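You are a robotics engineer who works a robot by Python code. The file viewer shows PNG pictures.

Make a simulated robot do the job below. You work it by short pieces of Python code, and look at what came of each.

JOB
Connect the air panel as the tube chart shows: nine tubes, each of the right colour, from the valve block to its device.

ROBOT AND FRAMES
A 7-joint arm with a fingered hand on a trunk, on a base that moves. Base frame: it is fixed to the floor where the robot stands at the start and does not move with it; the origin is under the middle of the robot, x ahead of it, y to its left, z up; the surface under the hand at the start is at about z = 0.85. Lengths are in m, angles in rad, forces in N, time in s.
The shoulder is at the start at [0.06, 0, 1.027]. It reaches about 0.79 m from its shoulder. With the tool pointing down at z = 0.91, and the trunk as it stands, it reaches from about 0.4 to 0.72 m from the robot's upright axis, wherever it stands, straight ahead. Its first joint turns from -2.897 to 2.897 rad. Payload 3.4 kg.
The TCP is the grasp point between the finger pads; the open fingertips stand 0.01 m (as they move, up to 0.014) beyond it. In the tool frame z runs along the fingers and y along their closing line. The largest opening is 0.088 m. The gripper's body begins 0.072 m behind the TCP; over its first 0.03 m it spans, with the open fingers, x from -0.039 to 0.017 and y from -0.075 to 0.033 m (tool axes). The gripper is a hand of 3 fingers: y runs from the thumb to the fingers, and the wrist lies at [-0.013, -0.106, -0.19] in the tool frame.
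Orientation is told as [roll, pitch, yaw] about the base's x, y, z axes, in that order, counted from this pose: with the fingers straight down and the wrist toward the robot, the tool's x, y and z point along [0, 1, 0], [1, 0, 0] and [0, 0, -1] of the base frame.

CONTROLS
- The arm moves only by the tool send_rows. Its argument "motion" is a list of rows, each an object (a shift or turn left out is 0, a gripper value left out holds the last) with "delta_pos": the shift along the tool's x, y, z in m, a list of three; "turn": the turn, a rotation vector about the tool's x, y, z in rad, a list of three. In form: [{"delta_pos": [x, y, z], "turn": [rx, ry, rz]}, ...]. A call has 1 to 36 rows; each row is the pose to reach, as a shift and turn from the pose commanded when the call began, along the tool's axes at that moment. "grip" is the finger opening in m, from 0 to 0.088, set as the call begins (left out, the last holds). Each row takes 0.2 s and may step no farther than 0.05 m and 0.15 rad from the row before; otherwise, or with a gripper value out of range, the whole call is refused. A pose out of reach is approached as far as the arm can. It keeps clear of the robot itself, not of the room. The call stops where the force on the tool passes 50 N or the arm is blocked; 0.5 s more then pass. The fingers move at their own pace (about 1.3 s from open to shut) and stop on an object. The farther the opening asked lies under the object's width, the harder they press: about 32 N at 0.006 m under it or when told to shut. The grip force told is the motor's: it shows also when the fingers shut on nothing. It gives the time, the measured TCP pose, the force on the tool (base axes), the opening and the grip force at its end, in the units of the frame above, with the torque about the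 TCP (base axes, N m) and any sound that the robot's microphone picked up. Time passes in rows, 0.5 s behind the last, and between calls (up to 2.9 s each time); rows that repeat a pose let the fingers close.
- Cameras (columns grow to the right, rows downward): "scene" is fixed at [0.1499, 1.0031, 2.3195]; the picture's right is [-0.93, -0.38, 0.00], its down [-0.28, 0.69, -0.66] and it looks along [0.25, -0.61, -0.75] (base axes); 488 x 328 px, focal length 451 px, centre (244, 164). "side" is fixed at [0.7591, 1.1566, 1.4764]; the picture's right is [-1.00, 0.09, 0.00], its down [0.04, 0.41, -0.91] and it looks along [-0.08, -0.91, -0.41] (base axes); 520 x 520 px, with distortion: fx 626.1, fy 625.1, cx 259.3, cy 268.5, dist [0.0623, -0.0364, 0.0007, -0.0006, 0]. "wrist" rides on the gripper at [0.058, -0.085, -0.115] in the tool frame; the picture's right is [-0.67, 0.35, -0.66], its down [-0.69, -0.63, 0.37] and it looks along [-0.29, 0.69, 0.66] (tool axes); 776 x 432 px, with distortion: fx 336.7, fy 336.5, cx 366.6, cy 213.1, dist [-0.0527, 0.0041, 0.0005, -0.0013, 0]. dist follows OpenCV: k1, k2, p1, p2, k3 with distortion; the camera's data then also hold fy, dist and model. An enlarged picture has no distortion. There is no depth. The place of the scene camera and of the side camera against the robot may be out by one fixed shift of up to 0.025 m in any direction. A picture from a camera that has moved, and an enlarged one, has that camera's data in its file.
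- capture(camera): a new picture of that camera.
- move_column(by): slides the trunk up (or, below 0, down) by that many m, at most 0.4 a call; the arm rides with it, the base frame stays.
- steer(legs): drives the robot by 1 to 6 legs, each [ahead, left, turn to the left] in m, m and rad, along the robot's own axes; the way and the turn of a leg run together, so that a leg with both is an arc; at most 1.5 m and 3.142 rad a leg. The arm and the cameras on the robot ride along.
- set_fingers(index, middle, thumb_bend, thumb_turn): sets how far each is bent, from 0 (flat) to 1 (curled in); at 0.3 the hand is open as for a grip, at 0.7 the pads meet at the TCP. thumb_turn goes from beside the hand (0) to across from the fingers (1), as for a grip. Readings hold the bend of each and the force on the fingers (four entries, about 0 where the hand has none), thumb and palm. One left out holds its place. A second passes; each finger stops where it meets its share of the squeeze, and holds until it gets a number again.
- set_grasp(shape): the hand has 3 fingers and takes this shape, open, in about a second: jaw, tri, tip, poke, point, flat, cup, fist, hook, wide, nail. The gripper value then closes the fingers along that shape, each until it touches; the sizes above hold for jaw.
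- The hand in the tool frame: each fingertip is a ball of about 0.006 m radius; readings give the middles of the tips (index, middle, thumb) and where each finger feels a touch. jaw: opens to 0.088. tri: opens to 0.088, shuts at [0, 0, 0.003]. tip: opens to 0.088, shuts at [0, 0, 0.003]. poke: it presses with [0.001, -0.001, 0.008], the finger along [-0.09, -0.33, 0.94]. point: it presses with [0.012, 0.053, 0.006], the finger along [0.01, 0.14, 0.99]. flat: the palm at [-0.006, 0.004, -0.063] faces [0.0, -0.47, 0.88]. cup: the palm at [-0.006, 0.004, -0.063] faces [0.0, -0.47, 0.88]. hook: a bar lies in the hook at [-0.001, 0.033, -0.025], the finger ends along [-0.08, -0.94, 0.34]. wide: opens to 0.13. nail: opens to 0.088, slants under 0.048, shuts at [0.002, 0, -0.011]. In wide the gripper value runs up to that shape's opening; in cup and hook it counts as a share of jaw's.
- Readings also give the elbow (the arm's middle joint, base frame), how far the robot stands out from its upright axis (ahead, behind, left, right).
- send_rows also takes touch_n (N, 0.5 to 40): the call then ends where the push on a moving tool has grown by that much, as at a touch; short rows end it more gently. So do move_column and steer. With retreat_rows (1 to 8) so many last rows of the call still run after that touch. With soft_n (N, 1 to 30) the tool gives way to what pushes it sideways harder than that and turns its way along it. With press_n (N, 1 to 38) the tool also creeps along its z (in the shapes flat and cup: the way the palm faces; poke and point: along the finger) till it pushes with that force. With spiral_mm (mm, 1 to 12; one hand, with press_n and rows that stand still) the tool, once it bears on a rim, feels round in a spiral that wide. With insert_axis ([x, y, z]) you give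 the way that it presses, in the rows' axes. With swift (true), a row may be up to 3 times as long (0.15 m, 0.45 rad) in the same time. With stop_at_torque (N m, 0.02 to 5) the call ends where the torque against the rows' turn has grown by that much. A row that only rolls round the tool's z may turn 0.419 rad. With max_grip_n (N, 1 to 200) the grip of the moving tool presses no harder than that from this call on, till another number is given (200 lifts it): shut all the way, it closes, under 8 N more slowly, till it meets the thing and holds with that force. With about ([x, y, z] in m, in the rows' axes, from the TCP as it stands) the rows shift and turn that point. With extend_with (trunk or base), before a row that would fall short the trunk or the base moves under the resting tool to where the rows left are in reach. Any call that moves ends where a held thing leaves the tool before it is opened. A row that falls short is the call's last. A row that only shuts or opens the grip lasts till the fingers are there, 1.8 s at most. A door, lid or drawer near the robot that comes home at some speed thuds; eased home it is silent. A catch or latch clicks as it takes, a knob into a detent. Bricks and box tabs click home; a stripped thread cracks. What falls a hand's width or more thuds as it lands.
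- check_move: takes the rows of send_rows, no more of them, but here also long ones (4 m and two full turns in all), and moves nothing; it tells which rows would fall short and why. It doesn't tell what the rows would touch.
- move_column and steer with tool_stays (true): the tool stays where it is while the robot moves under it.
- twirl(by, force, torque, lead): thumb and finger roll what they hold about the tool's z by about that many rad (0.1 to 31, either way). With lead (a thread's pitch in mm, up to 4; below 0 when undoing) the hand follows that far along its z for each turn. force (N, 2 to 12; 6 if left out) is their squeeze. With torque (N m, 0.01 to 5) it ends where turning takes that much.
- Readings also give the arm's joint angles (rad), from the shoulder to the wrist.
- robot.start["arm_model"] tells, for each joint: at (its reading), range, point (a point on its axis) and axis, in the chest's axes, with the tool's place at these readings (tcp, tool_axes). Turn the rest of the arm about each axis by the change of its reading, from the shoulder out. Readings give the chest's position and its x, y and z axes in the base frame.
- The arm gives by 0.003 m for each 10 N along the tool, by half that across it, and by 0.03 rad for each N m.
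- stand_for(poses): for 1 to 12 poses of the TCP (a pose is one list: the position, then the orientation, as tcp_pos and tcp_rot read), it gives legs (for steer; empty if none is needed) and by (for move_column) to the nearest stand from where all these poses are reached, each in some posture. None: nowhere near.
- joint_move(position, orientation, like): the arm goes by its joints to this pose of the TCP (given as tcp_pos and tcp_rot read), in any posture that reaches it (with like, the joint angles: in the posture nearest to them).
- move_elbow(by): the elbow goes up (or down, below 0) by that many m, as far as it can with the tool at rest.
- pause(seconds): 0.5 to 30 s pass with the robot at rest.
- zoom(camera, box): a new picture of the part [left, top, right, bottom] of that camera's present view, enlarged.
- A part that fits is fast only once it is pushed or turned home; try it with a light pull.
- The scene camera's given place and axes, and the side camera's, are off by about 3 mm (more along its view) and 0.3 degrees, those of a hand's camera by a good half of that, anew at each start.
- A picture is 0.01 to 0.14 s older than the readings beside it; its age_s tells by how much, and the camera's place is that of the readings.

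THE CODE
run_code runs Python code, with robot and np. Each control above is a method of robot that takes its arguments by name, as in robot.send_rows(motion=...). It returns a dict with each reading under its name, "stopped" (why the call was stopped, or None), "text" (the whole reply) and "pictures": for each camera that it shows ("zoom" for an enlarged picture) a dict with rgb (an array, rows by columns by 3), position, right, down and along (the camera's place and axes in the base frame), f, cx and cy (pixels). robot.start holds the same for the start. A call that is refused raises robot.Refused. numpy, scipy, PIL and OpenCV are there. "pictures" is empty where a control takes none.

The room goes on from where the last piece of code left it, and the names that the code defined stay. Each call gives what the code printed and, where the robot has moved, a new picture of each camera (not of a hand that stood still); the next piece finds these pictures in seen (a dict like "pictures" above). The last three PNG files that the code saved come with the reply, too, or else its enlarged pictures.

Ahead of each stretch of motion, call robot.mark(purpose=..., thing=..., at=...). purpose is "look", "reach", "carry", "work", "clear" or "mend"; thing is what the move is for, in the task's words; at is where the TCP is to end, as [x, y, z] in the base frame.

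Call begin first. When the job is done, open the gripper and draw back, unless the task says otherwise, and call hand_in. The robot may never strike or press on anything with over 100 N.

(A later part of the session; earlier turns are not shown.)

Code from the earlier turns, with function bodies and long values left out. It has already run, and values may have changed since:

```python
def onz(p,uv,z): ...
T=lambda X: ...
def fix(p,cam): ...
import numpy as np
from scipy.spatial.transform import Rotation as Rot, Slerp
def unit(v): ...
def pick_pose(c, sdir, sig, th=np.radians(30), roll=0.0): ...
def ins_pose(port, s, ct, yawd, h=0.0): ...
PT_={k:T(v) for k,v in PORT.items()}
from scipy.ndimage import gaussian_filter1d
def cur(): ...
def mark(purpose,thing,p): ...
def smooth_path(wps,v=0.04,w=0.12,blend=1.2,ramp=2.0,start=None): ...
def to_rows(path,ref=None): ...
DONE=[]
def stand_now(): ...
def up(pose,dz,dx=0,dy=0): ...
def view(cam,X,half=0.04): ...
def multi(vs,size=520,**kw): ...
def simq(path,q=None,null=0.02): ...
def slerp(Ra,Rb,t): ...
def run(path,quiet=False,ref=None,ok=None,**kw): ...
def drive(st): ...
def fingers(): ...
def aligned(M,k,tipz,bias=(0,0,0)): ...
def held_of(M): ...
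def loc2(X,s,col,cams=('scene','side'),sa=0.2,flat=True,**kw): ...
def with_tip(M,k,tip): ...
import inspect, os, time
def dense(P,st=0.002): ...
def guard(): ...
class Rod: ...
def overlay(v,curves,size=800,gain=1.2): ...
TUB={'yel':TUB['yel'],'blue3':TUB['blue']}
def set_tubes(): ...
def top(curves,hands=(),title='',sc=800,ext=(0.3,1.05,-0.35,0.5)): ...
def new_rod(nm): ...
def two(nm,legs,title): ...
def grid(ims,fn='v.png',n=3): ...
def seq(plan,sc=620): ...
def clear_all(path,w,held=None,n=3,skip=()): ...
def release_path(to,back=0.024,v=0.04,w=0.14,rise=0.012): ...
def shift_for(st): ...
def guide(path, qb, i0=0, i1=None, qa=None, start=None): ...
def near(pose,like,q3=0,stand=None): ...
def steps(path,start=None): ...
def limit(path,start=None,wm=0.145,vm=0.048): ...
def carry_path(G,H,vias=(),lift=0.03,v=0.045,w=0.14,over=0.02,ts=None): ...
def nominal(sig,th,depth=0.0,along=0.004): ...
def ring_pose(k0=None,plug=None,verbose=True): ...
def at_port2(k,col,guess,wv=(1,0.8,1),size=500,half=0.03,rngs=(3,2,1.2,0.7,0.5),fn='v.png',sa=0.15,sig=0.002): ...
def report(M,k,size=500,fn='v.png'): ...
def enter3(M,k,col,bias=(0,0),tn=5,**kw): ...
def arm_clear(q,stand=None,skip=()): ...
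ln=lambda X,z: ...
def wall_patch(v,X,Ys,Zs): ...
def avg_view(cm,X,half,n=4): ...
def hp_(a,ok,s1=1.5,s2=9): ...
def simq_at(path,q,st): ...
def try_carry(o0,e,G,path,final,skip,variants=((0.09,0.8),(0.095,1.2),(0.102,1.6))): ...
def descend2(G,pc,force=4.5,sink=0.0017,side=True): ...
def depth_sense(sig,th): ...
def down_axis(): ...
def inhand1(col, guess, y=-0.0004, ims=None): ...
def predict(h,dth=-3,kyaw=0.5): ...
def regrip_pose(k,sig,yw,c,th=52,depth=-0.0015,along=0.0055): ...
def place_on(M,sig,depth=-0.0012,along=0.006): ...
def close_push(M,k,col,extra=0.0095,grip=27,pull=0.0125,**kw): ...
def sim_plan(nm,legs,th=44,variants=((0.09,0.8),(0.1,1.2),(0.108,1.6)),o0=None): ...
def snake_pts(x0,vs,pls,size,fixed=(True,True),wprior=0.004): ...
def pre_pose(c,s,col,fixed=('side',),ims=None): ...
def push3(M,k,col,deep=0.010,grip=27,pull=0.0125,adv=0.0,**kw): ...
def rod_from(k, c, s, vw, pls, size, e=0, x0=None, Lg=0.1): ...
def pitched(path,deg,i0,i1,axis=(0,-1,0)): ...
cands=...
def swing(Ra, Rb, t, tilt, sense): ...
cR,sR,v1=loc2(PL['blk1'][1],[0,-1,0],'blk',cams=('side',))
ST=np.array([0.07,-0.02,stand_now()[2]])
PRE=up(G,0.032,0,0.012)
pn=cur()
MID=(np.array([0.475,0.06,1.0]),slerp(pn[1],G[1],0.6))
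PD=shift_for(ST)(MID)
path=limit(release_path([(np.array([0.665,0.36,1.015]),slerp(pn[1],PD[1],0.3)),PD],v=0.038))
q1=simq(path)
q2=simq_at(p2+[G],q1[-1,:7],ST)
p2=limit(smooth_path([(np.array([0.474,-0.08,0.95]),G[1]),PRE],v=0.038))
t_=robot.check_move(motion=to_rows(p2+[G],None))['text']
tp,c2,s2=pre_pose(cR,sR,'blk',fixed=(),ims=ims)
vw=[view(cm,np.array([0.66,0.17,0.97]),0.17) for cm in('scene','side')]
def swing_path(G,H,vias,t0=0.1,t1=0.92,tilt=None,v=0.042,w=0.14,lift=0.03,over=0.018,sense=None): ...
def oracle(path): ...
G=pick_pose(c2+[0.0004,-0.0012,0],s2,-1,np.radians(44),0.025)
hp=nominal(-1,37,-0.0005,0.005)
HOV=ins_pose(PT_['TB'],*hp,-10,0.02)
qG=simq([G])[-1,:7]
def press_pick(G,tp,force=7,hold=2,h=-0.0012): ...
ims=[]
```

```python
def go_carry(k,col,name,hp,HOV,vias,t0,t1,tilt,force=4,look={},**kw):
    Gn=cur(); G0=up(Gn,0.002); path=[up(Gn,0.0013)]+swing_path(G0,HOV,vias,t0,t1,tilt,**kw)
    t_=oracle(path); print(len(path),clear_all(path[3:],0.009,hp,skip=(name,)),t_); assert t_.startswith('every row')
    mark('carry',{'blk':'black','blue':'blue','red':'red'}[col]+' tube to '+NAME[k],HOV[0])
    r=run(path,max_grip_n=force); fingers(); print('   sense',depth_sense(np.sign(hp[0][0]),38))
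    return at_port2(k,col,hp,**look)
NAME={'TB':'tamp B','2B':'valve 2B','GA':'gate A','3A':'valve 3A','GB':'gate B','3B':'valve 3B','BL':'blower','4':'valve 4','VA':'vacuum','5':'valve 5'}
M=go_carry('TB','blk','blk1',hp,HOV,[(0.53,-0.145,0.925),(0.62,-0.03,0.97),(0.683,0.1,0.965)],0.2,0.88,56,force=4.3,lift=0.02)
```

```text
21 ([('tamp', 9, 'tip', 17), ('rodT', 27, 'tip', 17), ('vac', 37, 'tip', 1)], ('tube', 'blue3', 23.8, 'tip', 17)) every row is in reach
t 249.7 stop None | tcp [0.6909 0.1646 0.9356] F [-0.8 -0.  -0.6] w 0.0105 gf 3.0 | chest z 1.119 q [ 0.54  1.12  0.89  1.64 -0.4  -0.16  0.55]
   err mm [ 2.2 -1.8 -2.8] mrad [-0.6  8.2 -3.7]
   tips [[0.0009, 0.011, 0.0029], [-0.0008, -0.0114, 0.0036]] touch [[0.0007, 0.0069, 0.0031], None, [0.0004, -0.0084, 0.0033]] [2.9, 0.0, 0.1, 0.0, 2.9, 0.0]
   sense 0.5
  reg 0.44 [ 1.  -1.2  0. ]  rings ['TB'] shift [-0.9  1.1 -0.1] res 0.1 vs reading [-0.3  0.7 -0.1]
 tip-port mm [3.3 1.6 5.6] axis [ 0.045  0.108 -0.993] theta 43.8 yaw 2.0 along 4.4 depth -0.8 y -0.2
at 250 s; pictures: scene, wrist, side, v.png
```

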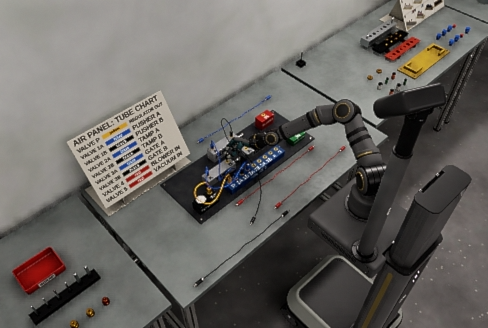

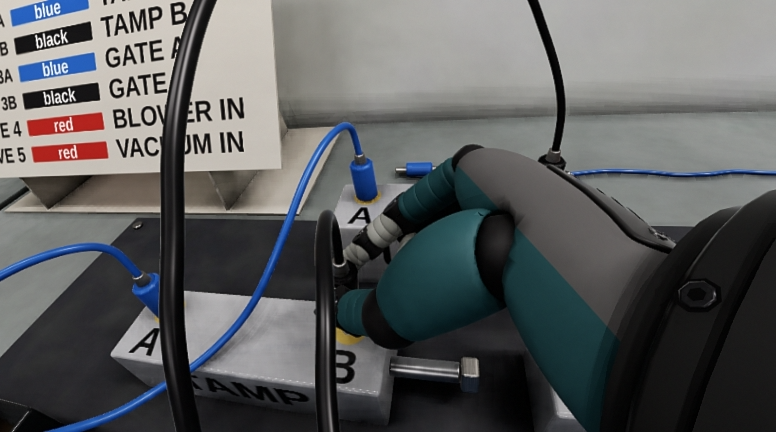

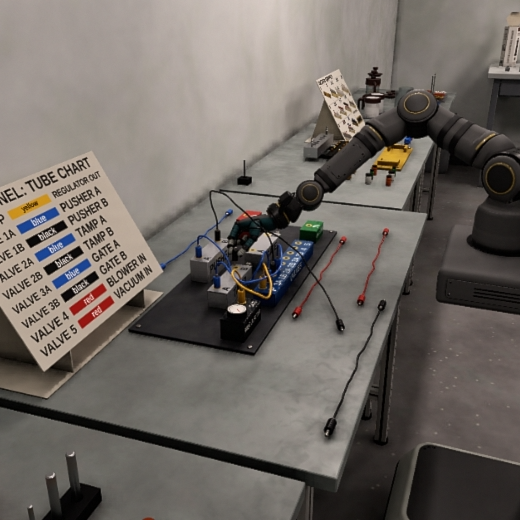

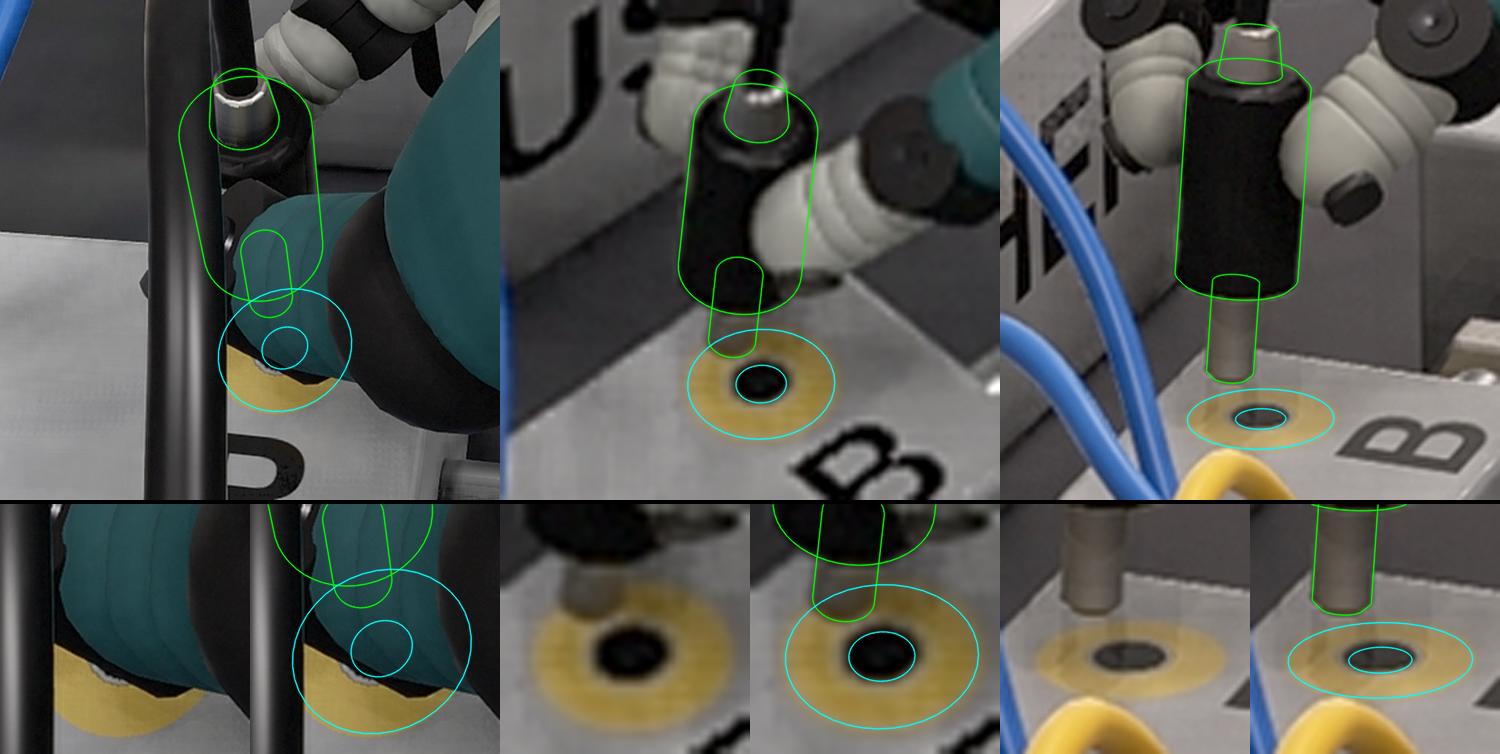

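```python
mark('work','black tube into tamp B',M[0][0]-[0,0,0.018])
M=enter3(M,'TB','blk',bias=(0.25,-0.35),size=420,wv=(0.6,1,1)); print(depth_sense(-1,43))
```

```text
t 251.2 stop None | tcp [0.6894 0.1663 0.9257] F [ 0.8 -0.5  3.2] w 0.0109 gf 3.6 | chest z 1.119 q [ 0.4   1.01  0.74  1.62 -0.3  -0.12  0.57]
   err mm [ 0.4 -0.4  1.3] mrad [-3.  -5.6  4.3]
   tips [[0.0009, 0.011, 0.0029], [0.0009, -0.0125, 0.0019]] touch [[0.0001, 0.0074, 0.0037], None, [0.0009, -0.0064, 0.0034]] [3.4, 0.0, 0.1, 0.0, 3.4, 0.0]
  reg 0.69 [ 0.9 -1.4  0. ]  rings ['TB'] shift [-0.7  1.4 -0.2] res 0.1 vs reading [-0.6 -0.1 -0.2]
 tip-port mm [-0.5  1.6 -0.7] axis [-0.021  0.124 -0.992] theta 50.7 yaw -0.7 along 0.4 depth -1.5 y -0.2
0.8
at 251 s; pictures: scene, wrist, side, v.png
```

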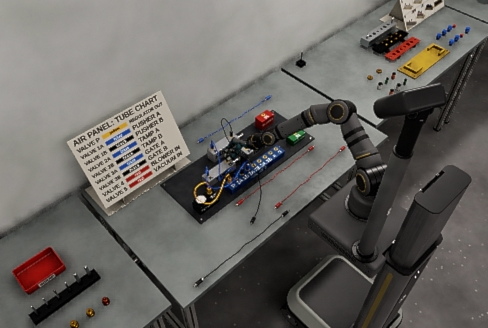

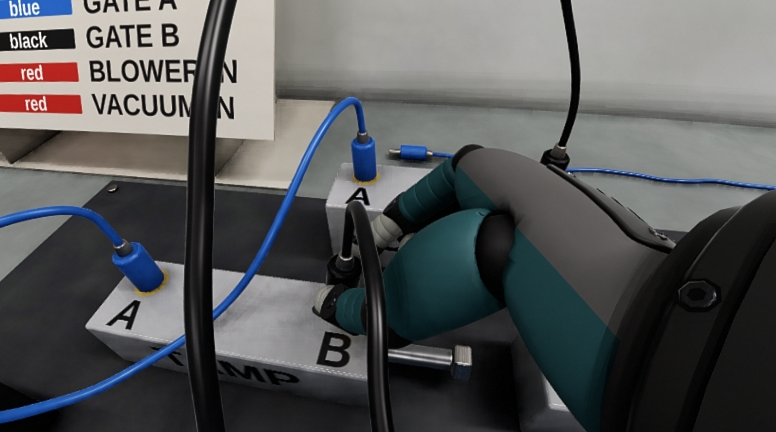

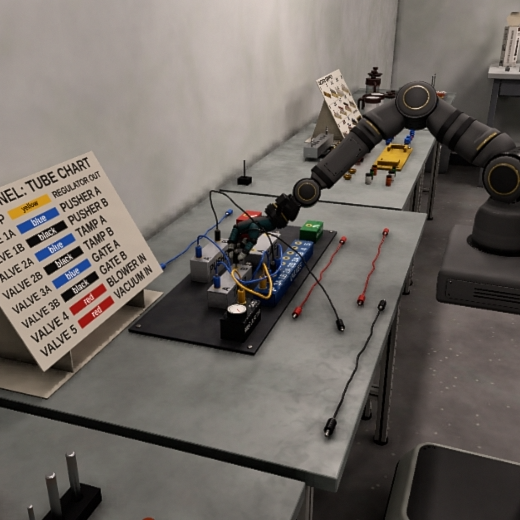

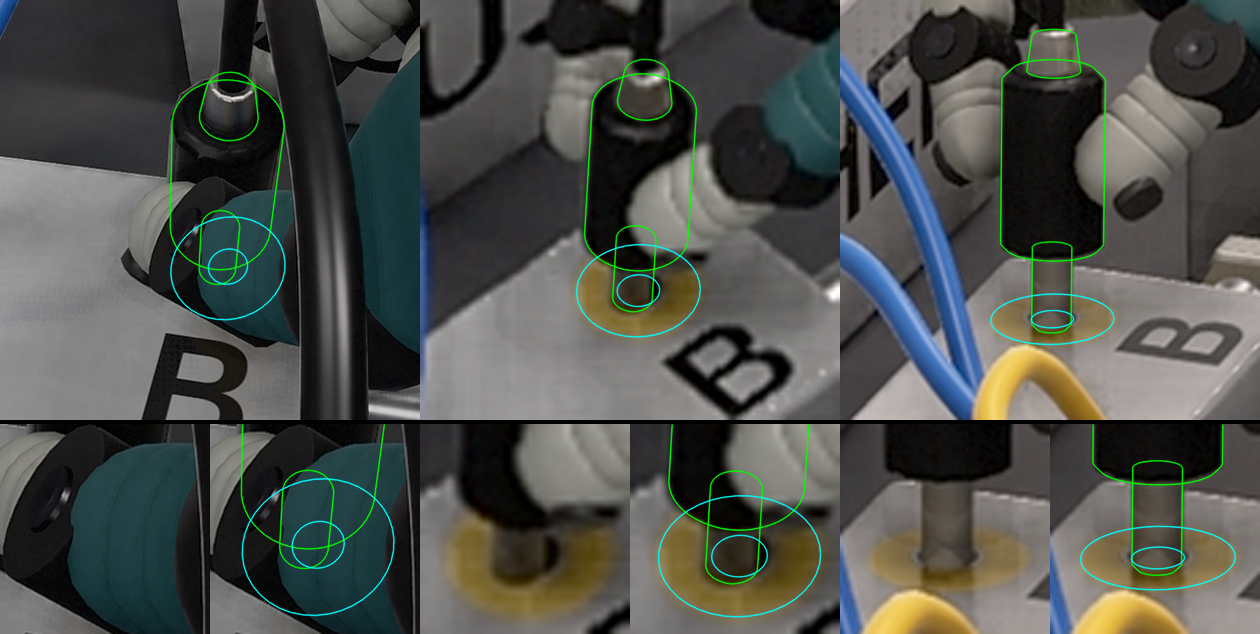

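```python
(p_,R_),c_,s_=M
r=run([(p_+[0,0,0.003],R_),(p_+[0.0007,-0.0015,0.004],R_)],ref=M[0],max_grip_n=6); fingers()
M=at_port2('TB','blk',held_of(M),size=420,wv=(0.6,1,1))
```

```text
t 252.2 stop None | tcp [0.6905 0.1644 0.9273] F [0.6 0.1 0. ] w 0.01 gf 3.0 | chest z 1.1189 q [ 0.4   1.    0.74  1.62 -0.3  -0.11  0.57]
   err mm [ 1.  -0.3 -2.2] mrad [-1.7  1.3  1.1]
   tips [[0.0009, 0.011, 0.0029], [-0.0019, -0.0129, 0.0026]] touch [[-0.0006, 0.0067, 0.0034], None, [-0.0007, -0.0078, 0.0024]] [3.1, 0.0, 0.1, 0.0, 3.0, 0.0]
  reg 0.73 [ 0.9 -1.3  0. ]  rings ['TB'] shift [-0.7  1.2 -0.2] res 0.2 vs reading [-1.1  0.9 -0.3]
 tip-port mm [2.2 1.2 0.2] axis [ 0.072  0.161 -0.984] theta 53.8 yaw 4.3 along 1.0 depth -2.1 y -0.4
at 253 s; pictures: scene, wrist, side, v.png
```

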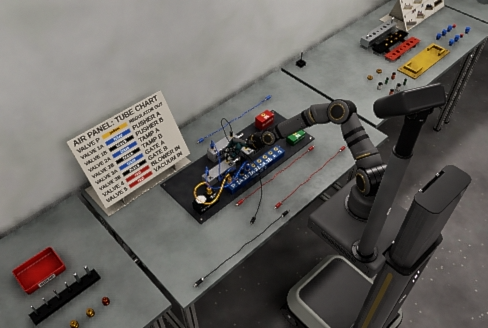

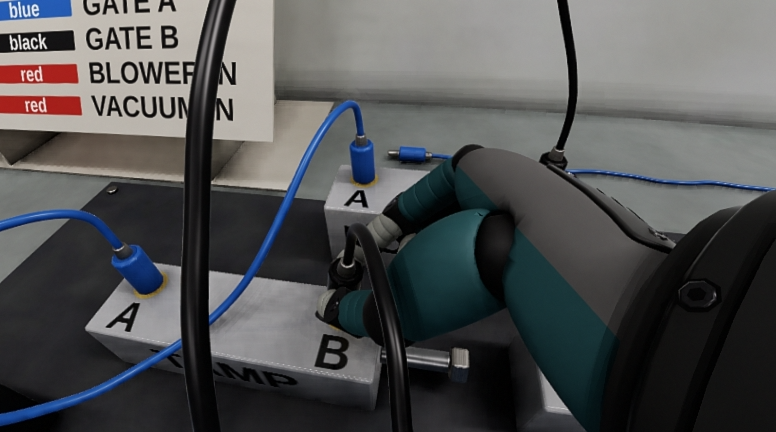

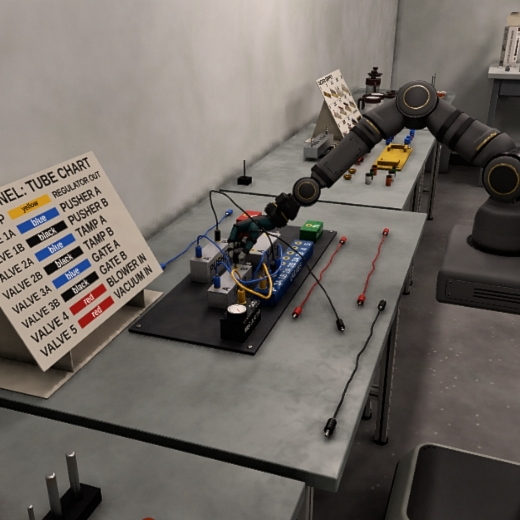

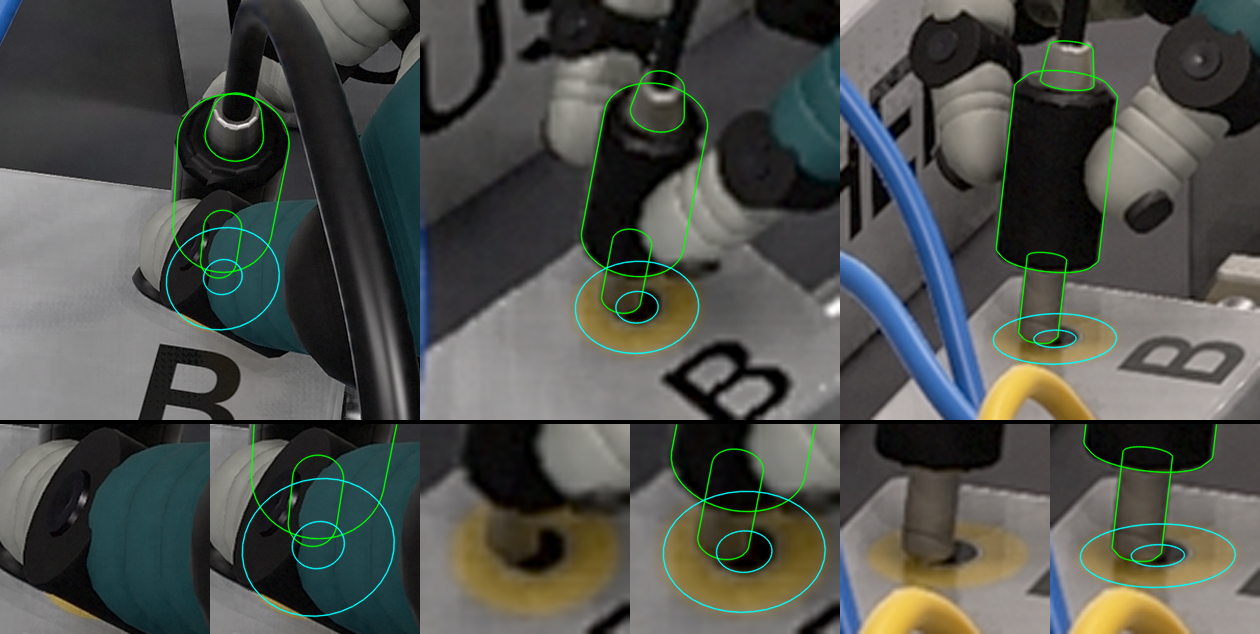

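```python
(p_,R_),c_,s_=M; d_=np.array([-0.0020,-0.0019,0])
r=run([(p_+d_*0.6+[0,0,0.0014],R_),(p_+d_+[0,0,0.001],R_)]+[(p_+d_+[0,0,dz],R_) for dz in(-0.0015,-0.004,-0.0056)],ref=M[0],max_grip_n=9,touch_n=6); fingers()
M=at_port2('TB','blk',held_of(M),size=420,wv=(0.6,1,1))
```

```text
t 254.2 stop None | tcp [0.687  0.1632 0.9232] F [-1.  -1.4  2.5] w 0.0107 gf 7.2 | chest z 1.119 q [ 0.41  1.02  0.74  1.63 -0.31 -0.12  0.56]
   err mm [-0.4 -0.2  1.8] mrad [-1.3 -0.7  2.7]
   tips [[0.0006, 0.0092, 0.003], [-0.0002, -0.0134, 0.002]] touch [[-0.0007, 0.0076, 0.0035], None, [-0.0002, -0.0077, 0.0021]] [5.4, 0.0, 0.0, 0.0, 5.2, 0.0]
  reg 0.74 [ 2.  -1.1  0. ]  rings ['TB'] shift [-1.8  1.2 -0.3] res 0.1 vs reading [ 0.7 -0.3 -0.1]
 tip-port mm [ 0.4 -1.  -2.7] axis [ 0.089  0.173 -0.981] theta 54.6 yaw 4.9 along -0.0 depth -2.2 y -0.8
at 254 s; pictures: scene, wrist, side, v.png
```

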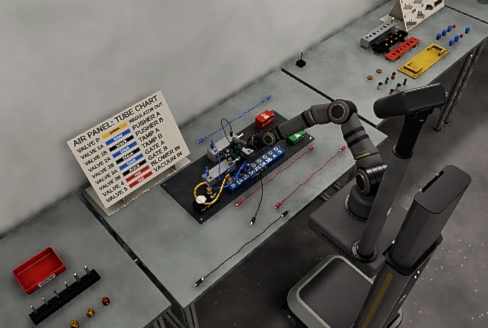

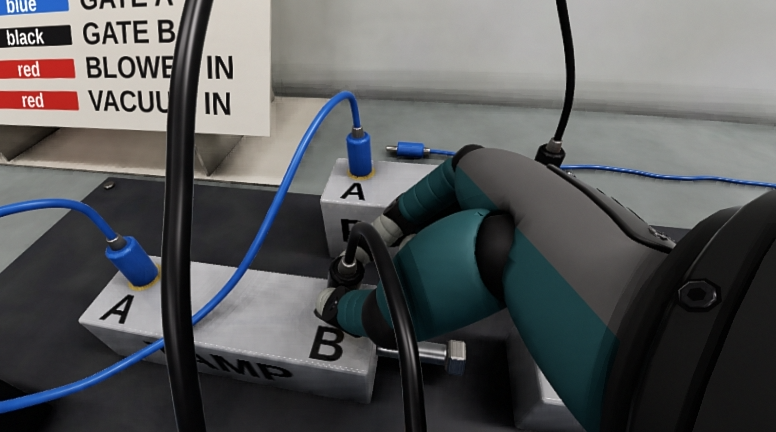

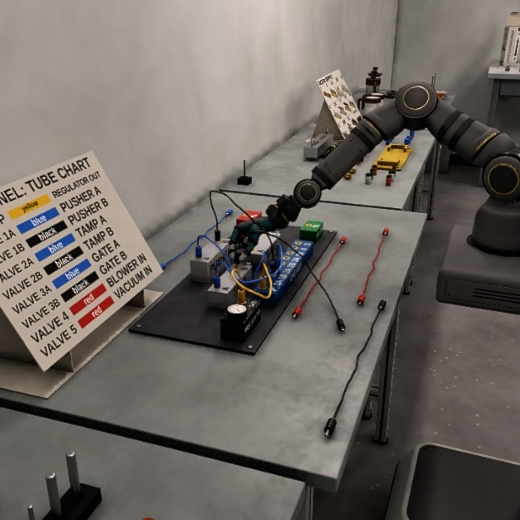

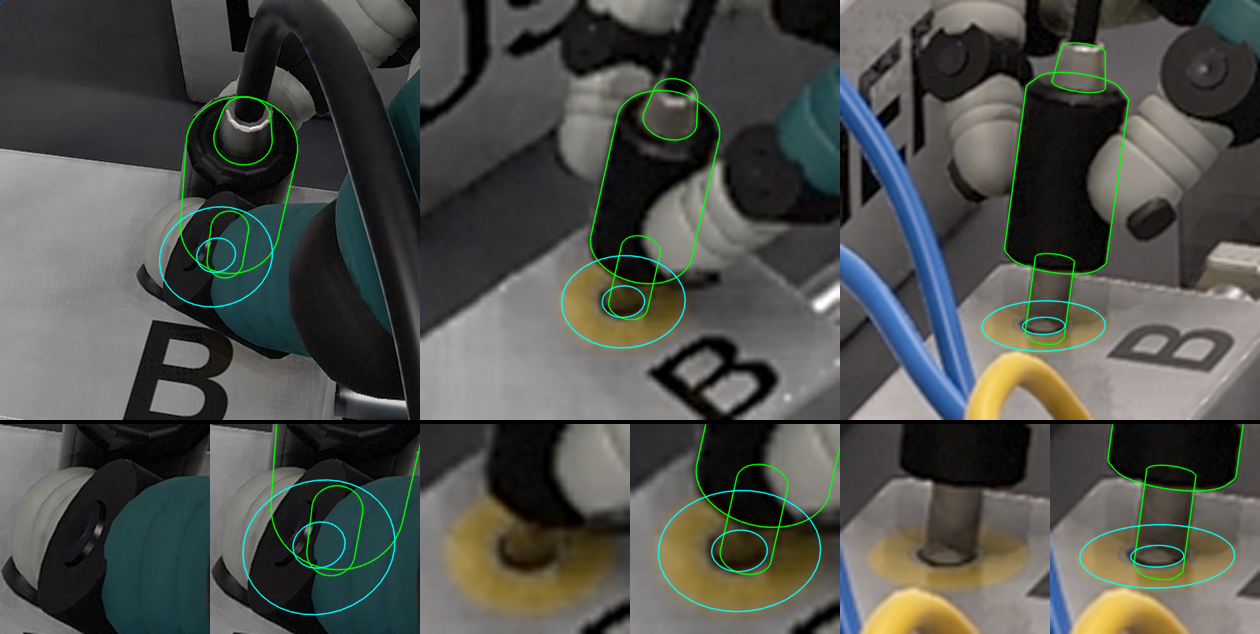

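```python
def push4(M,k,col,deep=0.0098,grip=27,pull=0.012,**kw):
    (p,R),c,s=M; tip=c+s*0.025; z=tip[2]-PT_[k][2]; D=z+0.012+deep; ang=np.arccos(-s[2]); A=aligned(M,k,z,(tip-PT_[k])*[0.3,0.3,0])
    n=1 if ang<0.06 else 2
    path=[(p+(A[0]-p)*i/n+[0,0,-0.0004*i],slerp(R,A[1],i/n)) for i in range(1,n+1)]+[up(A,-D*f) for f in(0.25,0.55,0.85,1.0,1.0)]+[up(A,-D+pull*f) for f in(0.6,1.0)]
    r=run(path,ref=M[0],max_grip_n=grip,ok=True); fingers(); snap=[l for l in r['text'].split('\n') if 'heard' in l or 'stopped' in l]; print('  ',snap)
    pc=cur(); g=(pc[1].T@[0,0,-1.],pc[1].T@(PT_[k]+[0,0,0.013]-pc[0]))
    return snap,at_port2(k,col,g,**kw)
sn,M2=push4(with_tip(M,'TB',(0.1,-0.6,-2.7)),'TB','blk',size=380,wv=(0.6,1,1))
```

```text
t 256.8 stop None | tcp [0.6888 0.1764 0.9107] F [ 2.2 15.2 -6.3] w 0.0036 gf 26.9 | chest z 1.1187 q [ 0.11  0.9   0.46  1.53 -0.18  0.04  0.62]
   err mm [-1.2  8.3 -5.7] mrad [0.5 6.6 7.5]
   tips [[0.0025, -0.0005, 0.0006], [0.0002, -0.0046, 0.0006]] touch [[0.0006, 0.0054, -0.0113], None, [0.0004, -0.0023, -0.0048]] [2.6, 0.0, 0.0, 0.1, 25.2, 0.1]
   []
  reg 0.39 [ 1.  -0.3  0. ]  rings ['TB'] shift [-0.7  0.2 -0.6] res 0.1 vs reading [-0.3  0.8  0.1]
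 tip-port mm [ -1.1  -0.4 -13.1] axis [-0.026 -0.033 -0.999] theta 52.4 yaw 4.2 along -1.9 depth -10.0 y 1.2
at 257 s; pictures: scene, wrist, side, v.png
```

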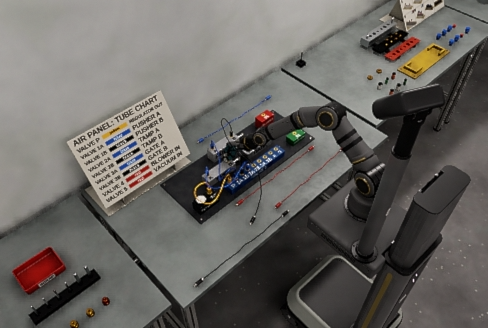

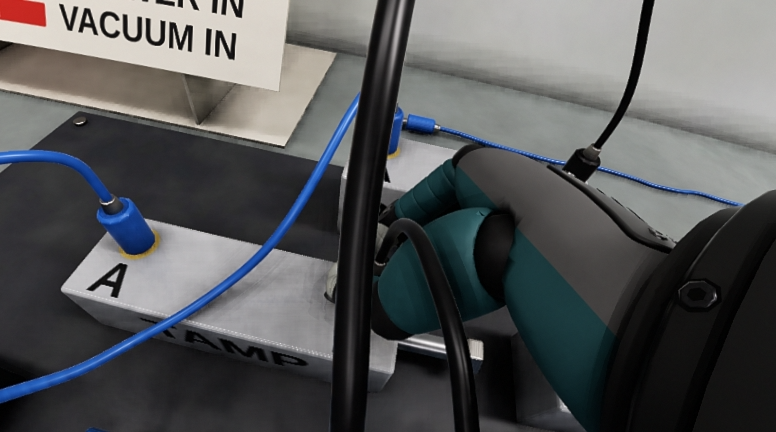

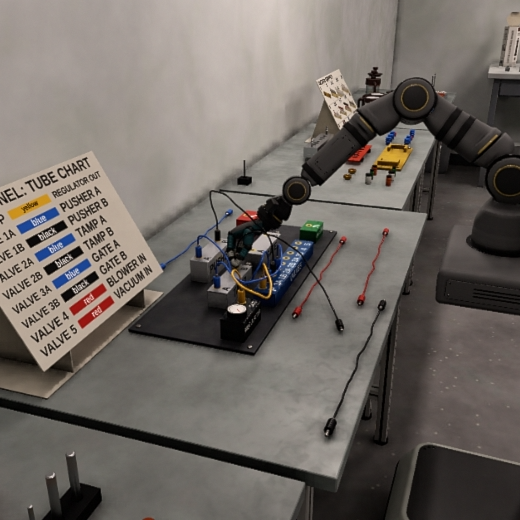

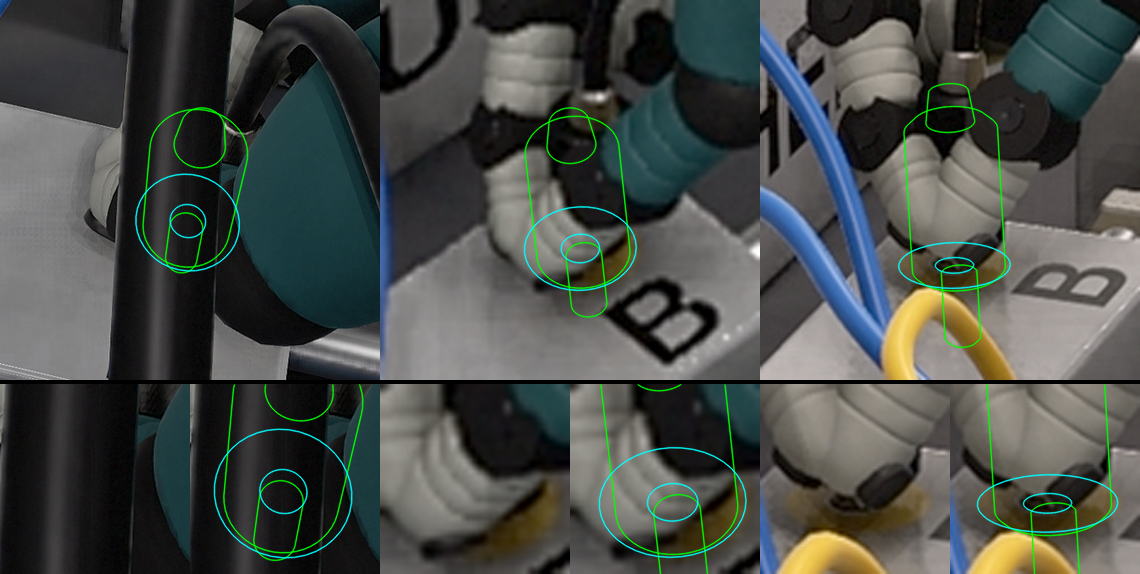

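```python
P=cur(); CMD=(P[0]-np.array([-1.2,8.3,-5.7])*1e-3,Rot.from_rotvec(-np.array([0.5,6.6,7.5])*1e-3).as_matrix()@P[1])
cP=PT_['TB']+[0,-0.001,0.0172]; hs=nominal(-1,54,-0.001,0.006); RG=(cP-CMD[1]@hs[1],CMD[1]); print((RG[0]-CMD[0])*1e3)
mark('mend','black tube in tamp B',RG[0])
r=run([(CMD[0]+[0,0.002,-0.001],CMD[1]),CMD,(CMD[0]*0.4+RG[0]*0.6,CMD[1]),RG],ref=CMD,grip=0.021); fingers()
P=cur(); M=at_port2('TB','blk',(P[1].T@[0,0,-1.],P[1].T@(cP-P[0])),size=420,wv=(0.3,1,1))
```

```text
[-0.5031 -1.7665  7.7821]
t 258.0 stop None | tcp [0.69   0.1666 0.9237] F [-0.4 -0.1 -0.2] w 0.0205 gf 0.1 | chest z 1.1183 q [ 0.14  0.87  0.47  1.54 -0.18  0.05  0.62]
   err mm [ 0.5  0.3 -0.5] mrad [3.5 0.9 3.2]
   tips [[-0.0007, 0.0169, 0.0036], [0.0001, -0.0177, 0.0026]] touch None [0.0, 0.1, 0.0, 0.0, 0.0, 0.0]
  reg 0.40 [ 0.7 -0.6  0. ]  rings ['TB'] shift [-0.5  0.6 -0.3] res 0.1 vs reading [-0.3  0.4  0. ]
 tip-port mm [ 0.7 -1.2 -8.5] axis [ 0.032  0.007 -0.999] theta 55.2 yaw 6.7 along 6.0 depth -2.0 y -0.5
at 258 s; pictures: scene, wrist, side, v.png
```

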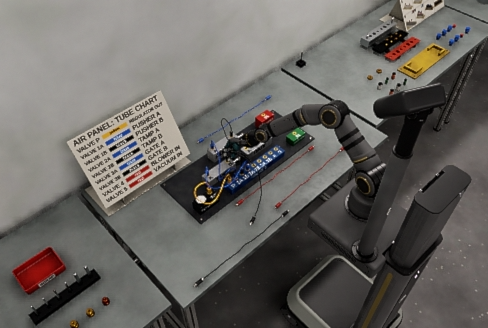

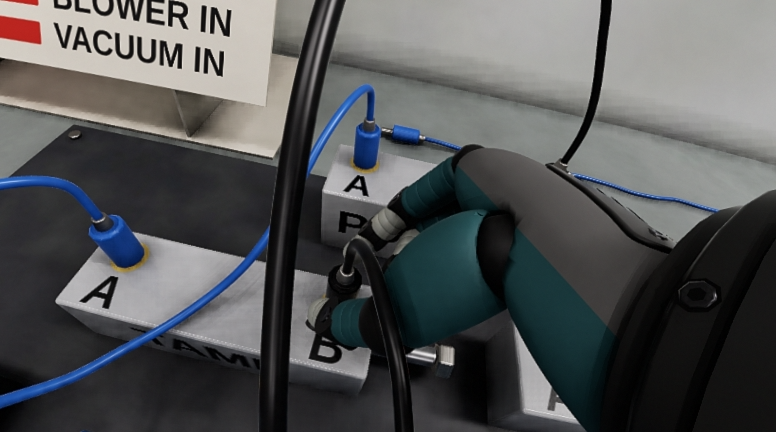

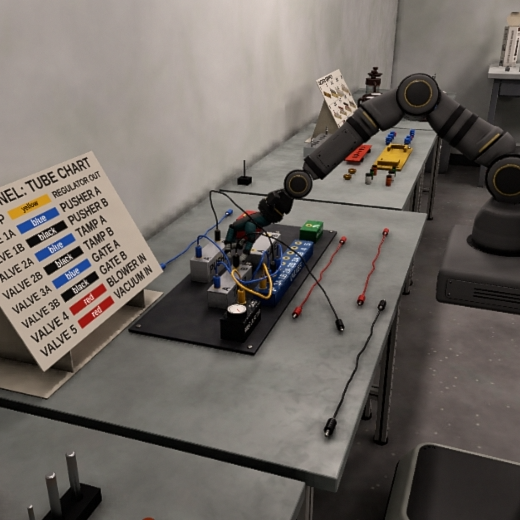

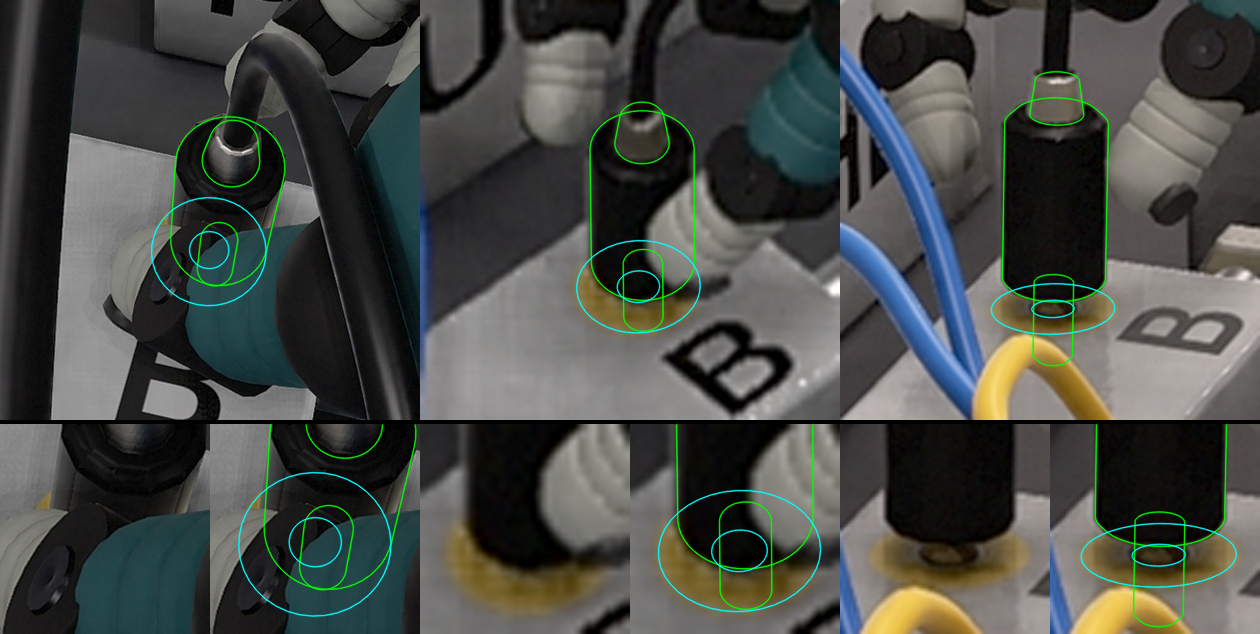

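```python
mark('work','black tube into tamp B',M[0][0]-[0,0,0.004])
M_=(M[0],PT_['TB']+[0,0.0008,0.0165],np.array([0,0,-1.]))
sn,M2=close_push(M_,'TB','blk',size=380,wv=(0.3,1,1),pull=0.012)
```

```text
t 261.1 stop None | tcp [0.692  0.1676 0.9208] F [1.2 0.7 0.3] w 0.0064 gf 27.3 | chest z 1.1181 q [ 0.14  0.88  0.47  1.54 -0.17  0.04  0.62]
   err mm [ 2.3  1.1 -1.9] mrad [ 1.  -0.1  3.7]
   tips [[0.0012, 0.0077, 0.0028], [0.0018, -0.0102, 0.0022]] touch [[0.0011, 0.0061, 0.0032], None, [0.0014, -0.0078, 0.0021]] [25.8, 0.0, 0.0, 0.0, 25.1, 0.0]
   ['heard: snap']
  reg 0.45 [ 0.6 -1.   0. ]  rings ['TB'] shift [-0.5  0.9 -0. ] res 0.2 vs reading [-1.7  0.2 -0.8]
 tip-port mm [  1.3  -1.2 -11.6] axis [ 0.052  0.007 -0.999] theta 55.5 yaw 7.9 along 5.3 depth -2.8 y -0.8
at 261 s; pictures: scene, wrist, side, v.png
```

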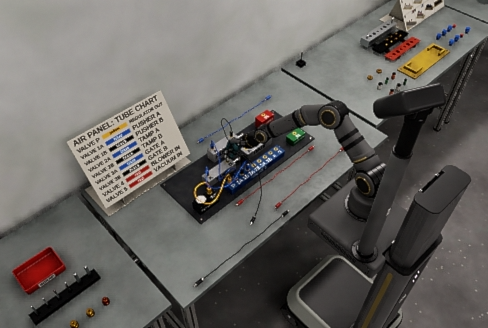

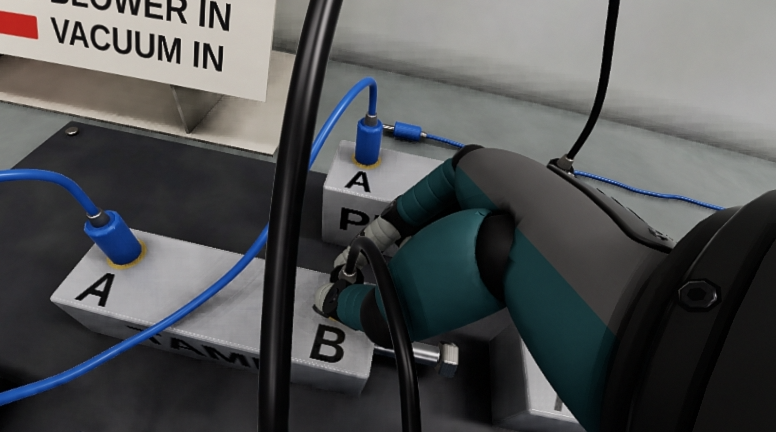

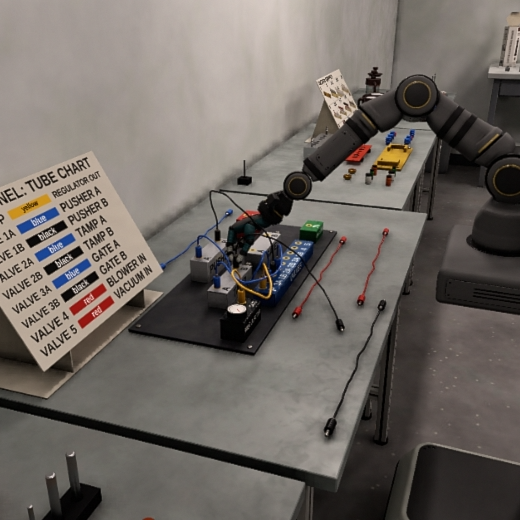

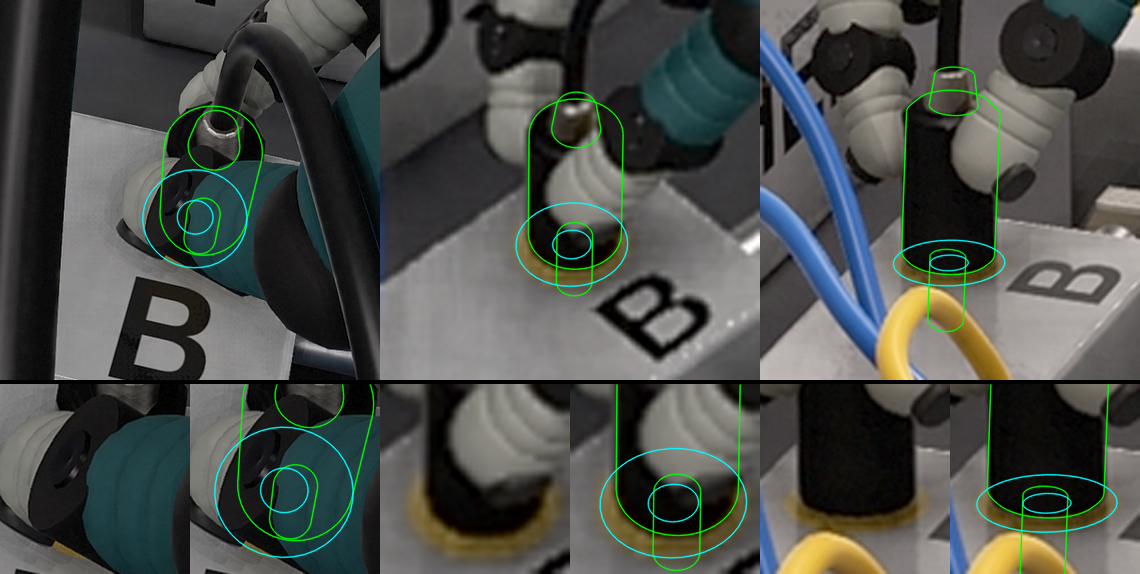

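```python
DONE.append('TB'); guard()
for f in os.listdir('.'):
    if f.endswith('.png'): os.remove(f)
SDp=fix(robot.start['pictures']['side'],'side'); SCp=fix(robot.start['pictures']['scene'],'scene')
X0=T(onz(SDp,(340,325),0.8585)); print(X0)
cL,sL,v2=loc2(X0,unit([-0.6,0.8,0]),'blk',rngs=(6,4,3,2,1.2,0.7,0.5),sa=0.4)
oB=rod_from('TB',cL,sL,None,None,0)
vw=[view(cm,np.array([0.57,0.18,0.92]),0.17) for cm in('scene','side')]
grid([overlay(v,[(oB.x,(255,0,0))],size=640) for v in vw]+[np.vstack([i[:300,:300] for i in multi(v2,310,plugs=[(cL,sL)])])])
```

```text
[0.418  0.2808 0.8585]
plug [0.419  0.2784 0.8581] [-0.388   0.9217  0.0033]
at 261 s; pictures: v.png
```

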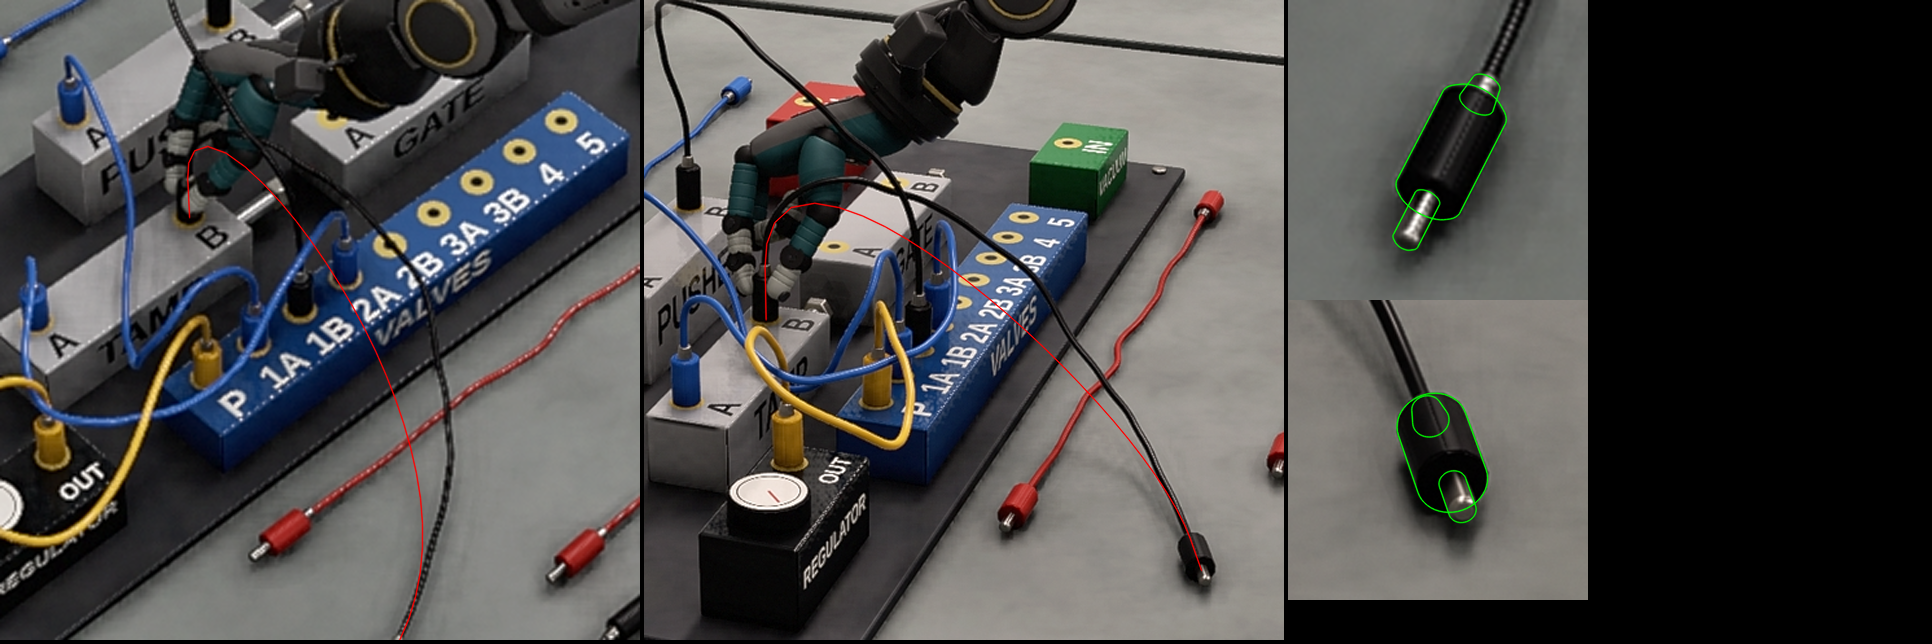

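```python
oB=rod_from('TB',cL,sL,vw,[[(262,145),(320,170),(370,210),(410,265),(438,340),(450,420),(445,490),(428,560),(405,630)],
 [(122,260),(130,210),(160,186),(210,179),(270,193),(330,228),(380,272),(420,335),(470,400),(505,460),(540,525)]],640); TUB['blk1']=oB.x.copy(); set_tubes(); print(oB.x[2:-2:4].round(3))
G=pick_pose(cL,sL,1,np.radians(44),0.01); hp=nominal(1,40,0,0.005); ims=[]; print(clear_all([G],0.021))
V3=((0.094,0.8),(0.102,1.2),(0.112,1.6))
for nm,yw,vias,t0,t1 in(('a',125,[(0.47,0.22,0.95),(0.56,0.11,0.975)],0.1,0.88),('b',125,[(0.45,0.17,0.93),(0.52,0.04,0.955),(0.59,0.06,0.955)],0.1,0.85),('c',110,[(0.49,0.26,0.98),(0.56,0.15,1.02),(0.59,0.085,0.97)],0.1,0.88),('d',140,[(0.47,0.22,0.95),(0.56,0.11,0.975)],0.1,0.88)):
    HOV=ins_pose(PT_['2B'],*hp,yw,0.02); p3=swing_path(G,HOV,vias,t0,t1); cands[nm]=(p3,HOV); print(nm,len(p3),clear_all(p3[2:],0.009,hp,skip=('blk1',)))
    os_=try_carry(oB,0,G,p3,up(HOV,-0.02),('blk1',),variants=V3); ims.append(top([(o.x,cl) for o,cl in zip(os_,((255,0,0),(0,0,0),(0,0,255)))],[HOV],nm,sc=700,ext=(0.38,0.88,-0.2,0.4))); print([(o.x[:,2].max().round(2),np.degrees(o.th).round()) for o in os_])
grid(ims,n=4)
```

```text
length 0.401
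[[0.433 0.247 0.858]
 [0.464 0.194 0.864]
 [0.503 0.15  0.881]
 [0.545 0.127 0.918]
 [0.591 0.129 0.958]
 [0.644 0.148 0.978]
 [0.686 0.16  0.943]]
([('table', 0, 'tip', 0), ('plate', 84, 'middle', 0), ('valve', 91, 'middle', 0)], ('tube', 'blk1', 4.6, 'middle', 0))
a 20 ([('valve', 9, 'tip', 17), ('plug2A', 14, 'tip', 17), ('plate', 46, 'tip', 17)], ('tube', 'blue1', 18.7, 'tip', 17))
[(np.float64(1.05), np.float64(-18.0)), (np.float64(1.09), np.float64(-17.0)), (np.float64(1.09), np.float64(-16.0))]
b 21 ([('valve', 9, 'tip', 18), ('plug2A', 14, 'tip', 18), ('plate', 46, 'tip', 18)], ('tube', 'blue1', 18.7, 'tip', 18))
[(np.float64(1.05), np.float64(-18.0)), (np.float64(1.09), np.float64(-17.0)), (np.float64(1.09), np.float64(-16.0))]
c 19 ([('valve', 9, 'tip', 16), ('plug2A', 12, 'tip', 16), ('plug1B', 43, 'index', 16)], ('tube', 'blue1', 17.0, 'tip', 16))
[(np.float64(1.06), np.float64(-7.0)), (np.float64(1.09), np.float64(-5.0)), (np.float64(1.09), np.float64(-5.0))]
d 21 ([('valve', 9, 'tip', 18), ('plug2A', 16, 'tip', 18), ('plate', 46, 'tip', 18)], ('tube', 'blue1', 20.9, 'tip', 18))
[(np.float64(1.05), np.float64(-29.0)), (np.float64(1.09), np.float64(-28.0)), (np.float64(1.09), np.float64(-27.0))]
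at 261 s; pictures: v.png
```

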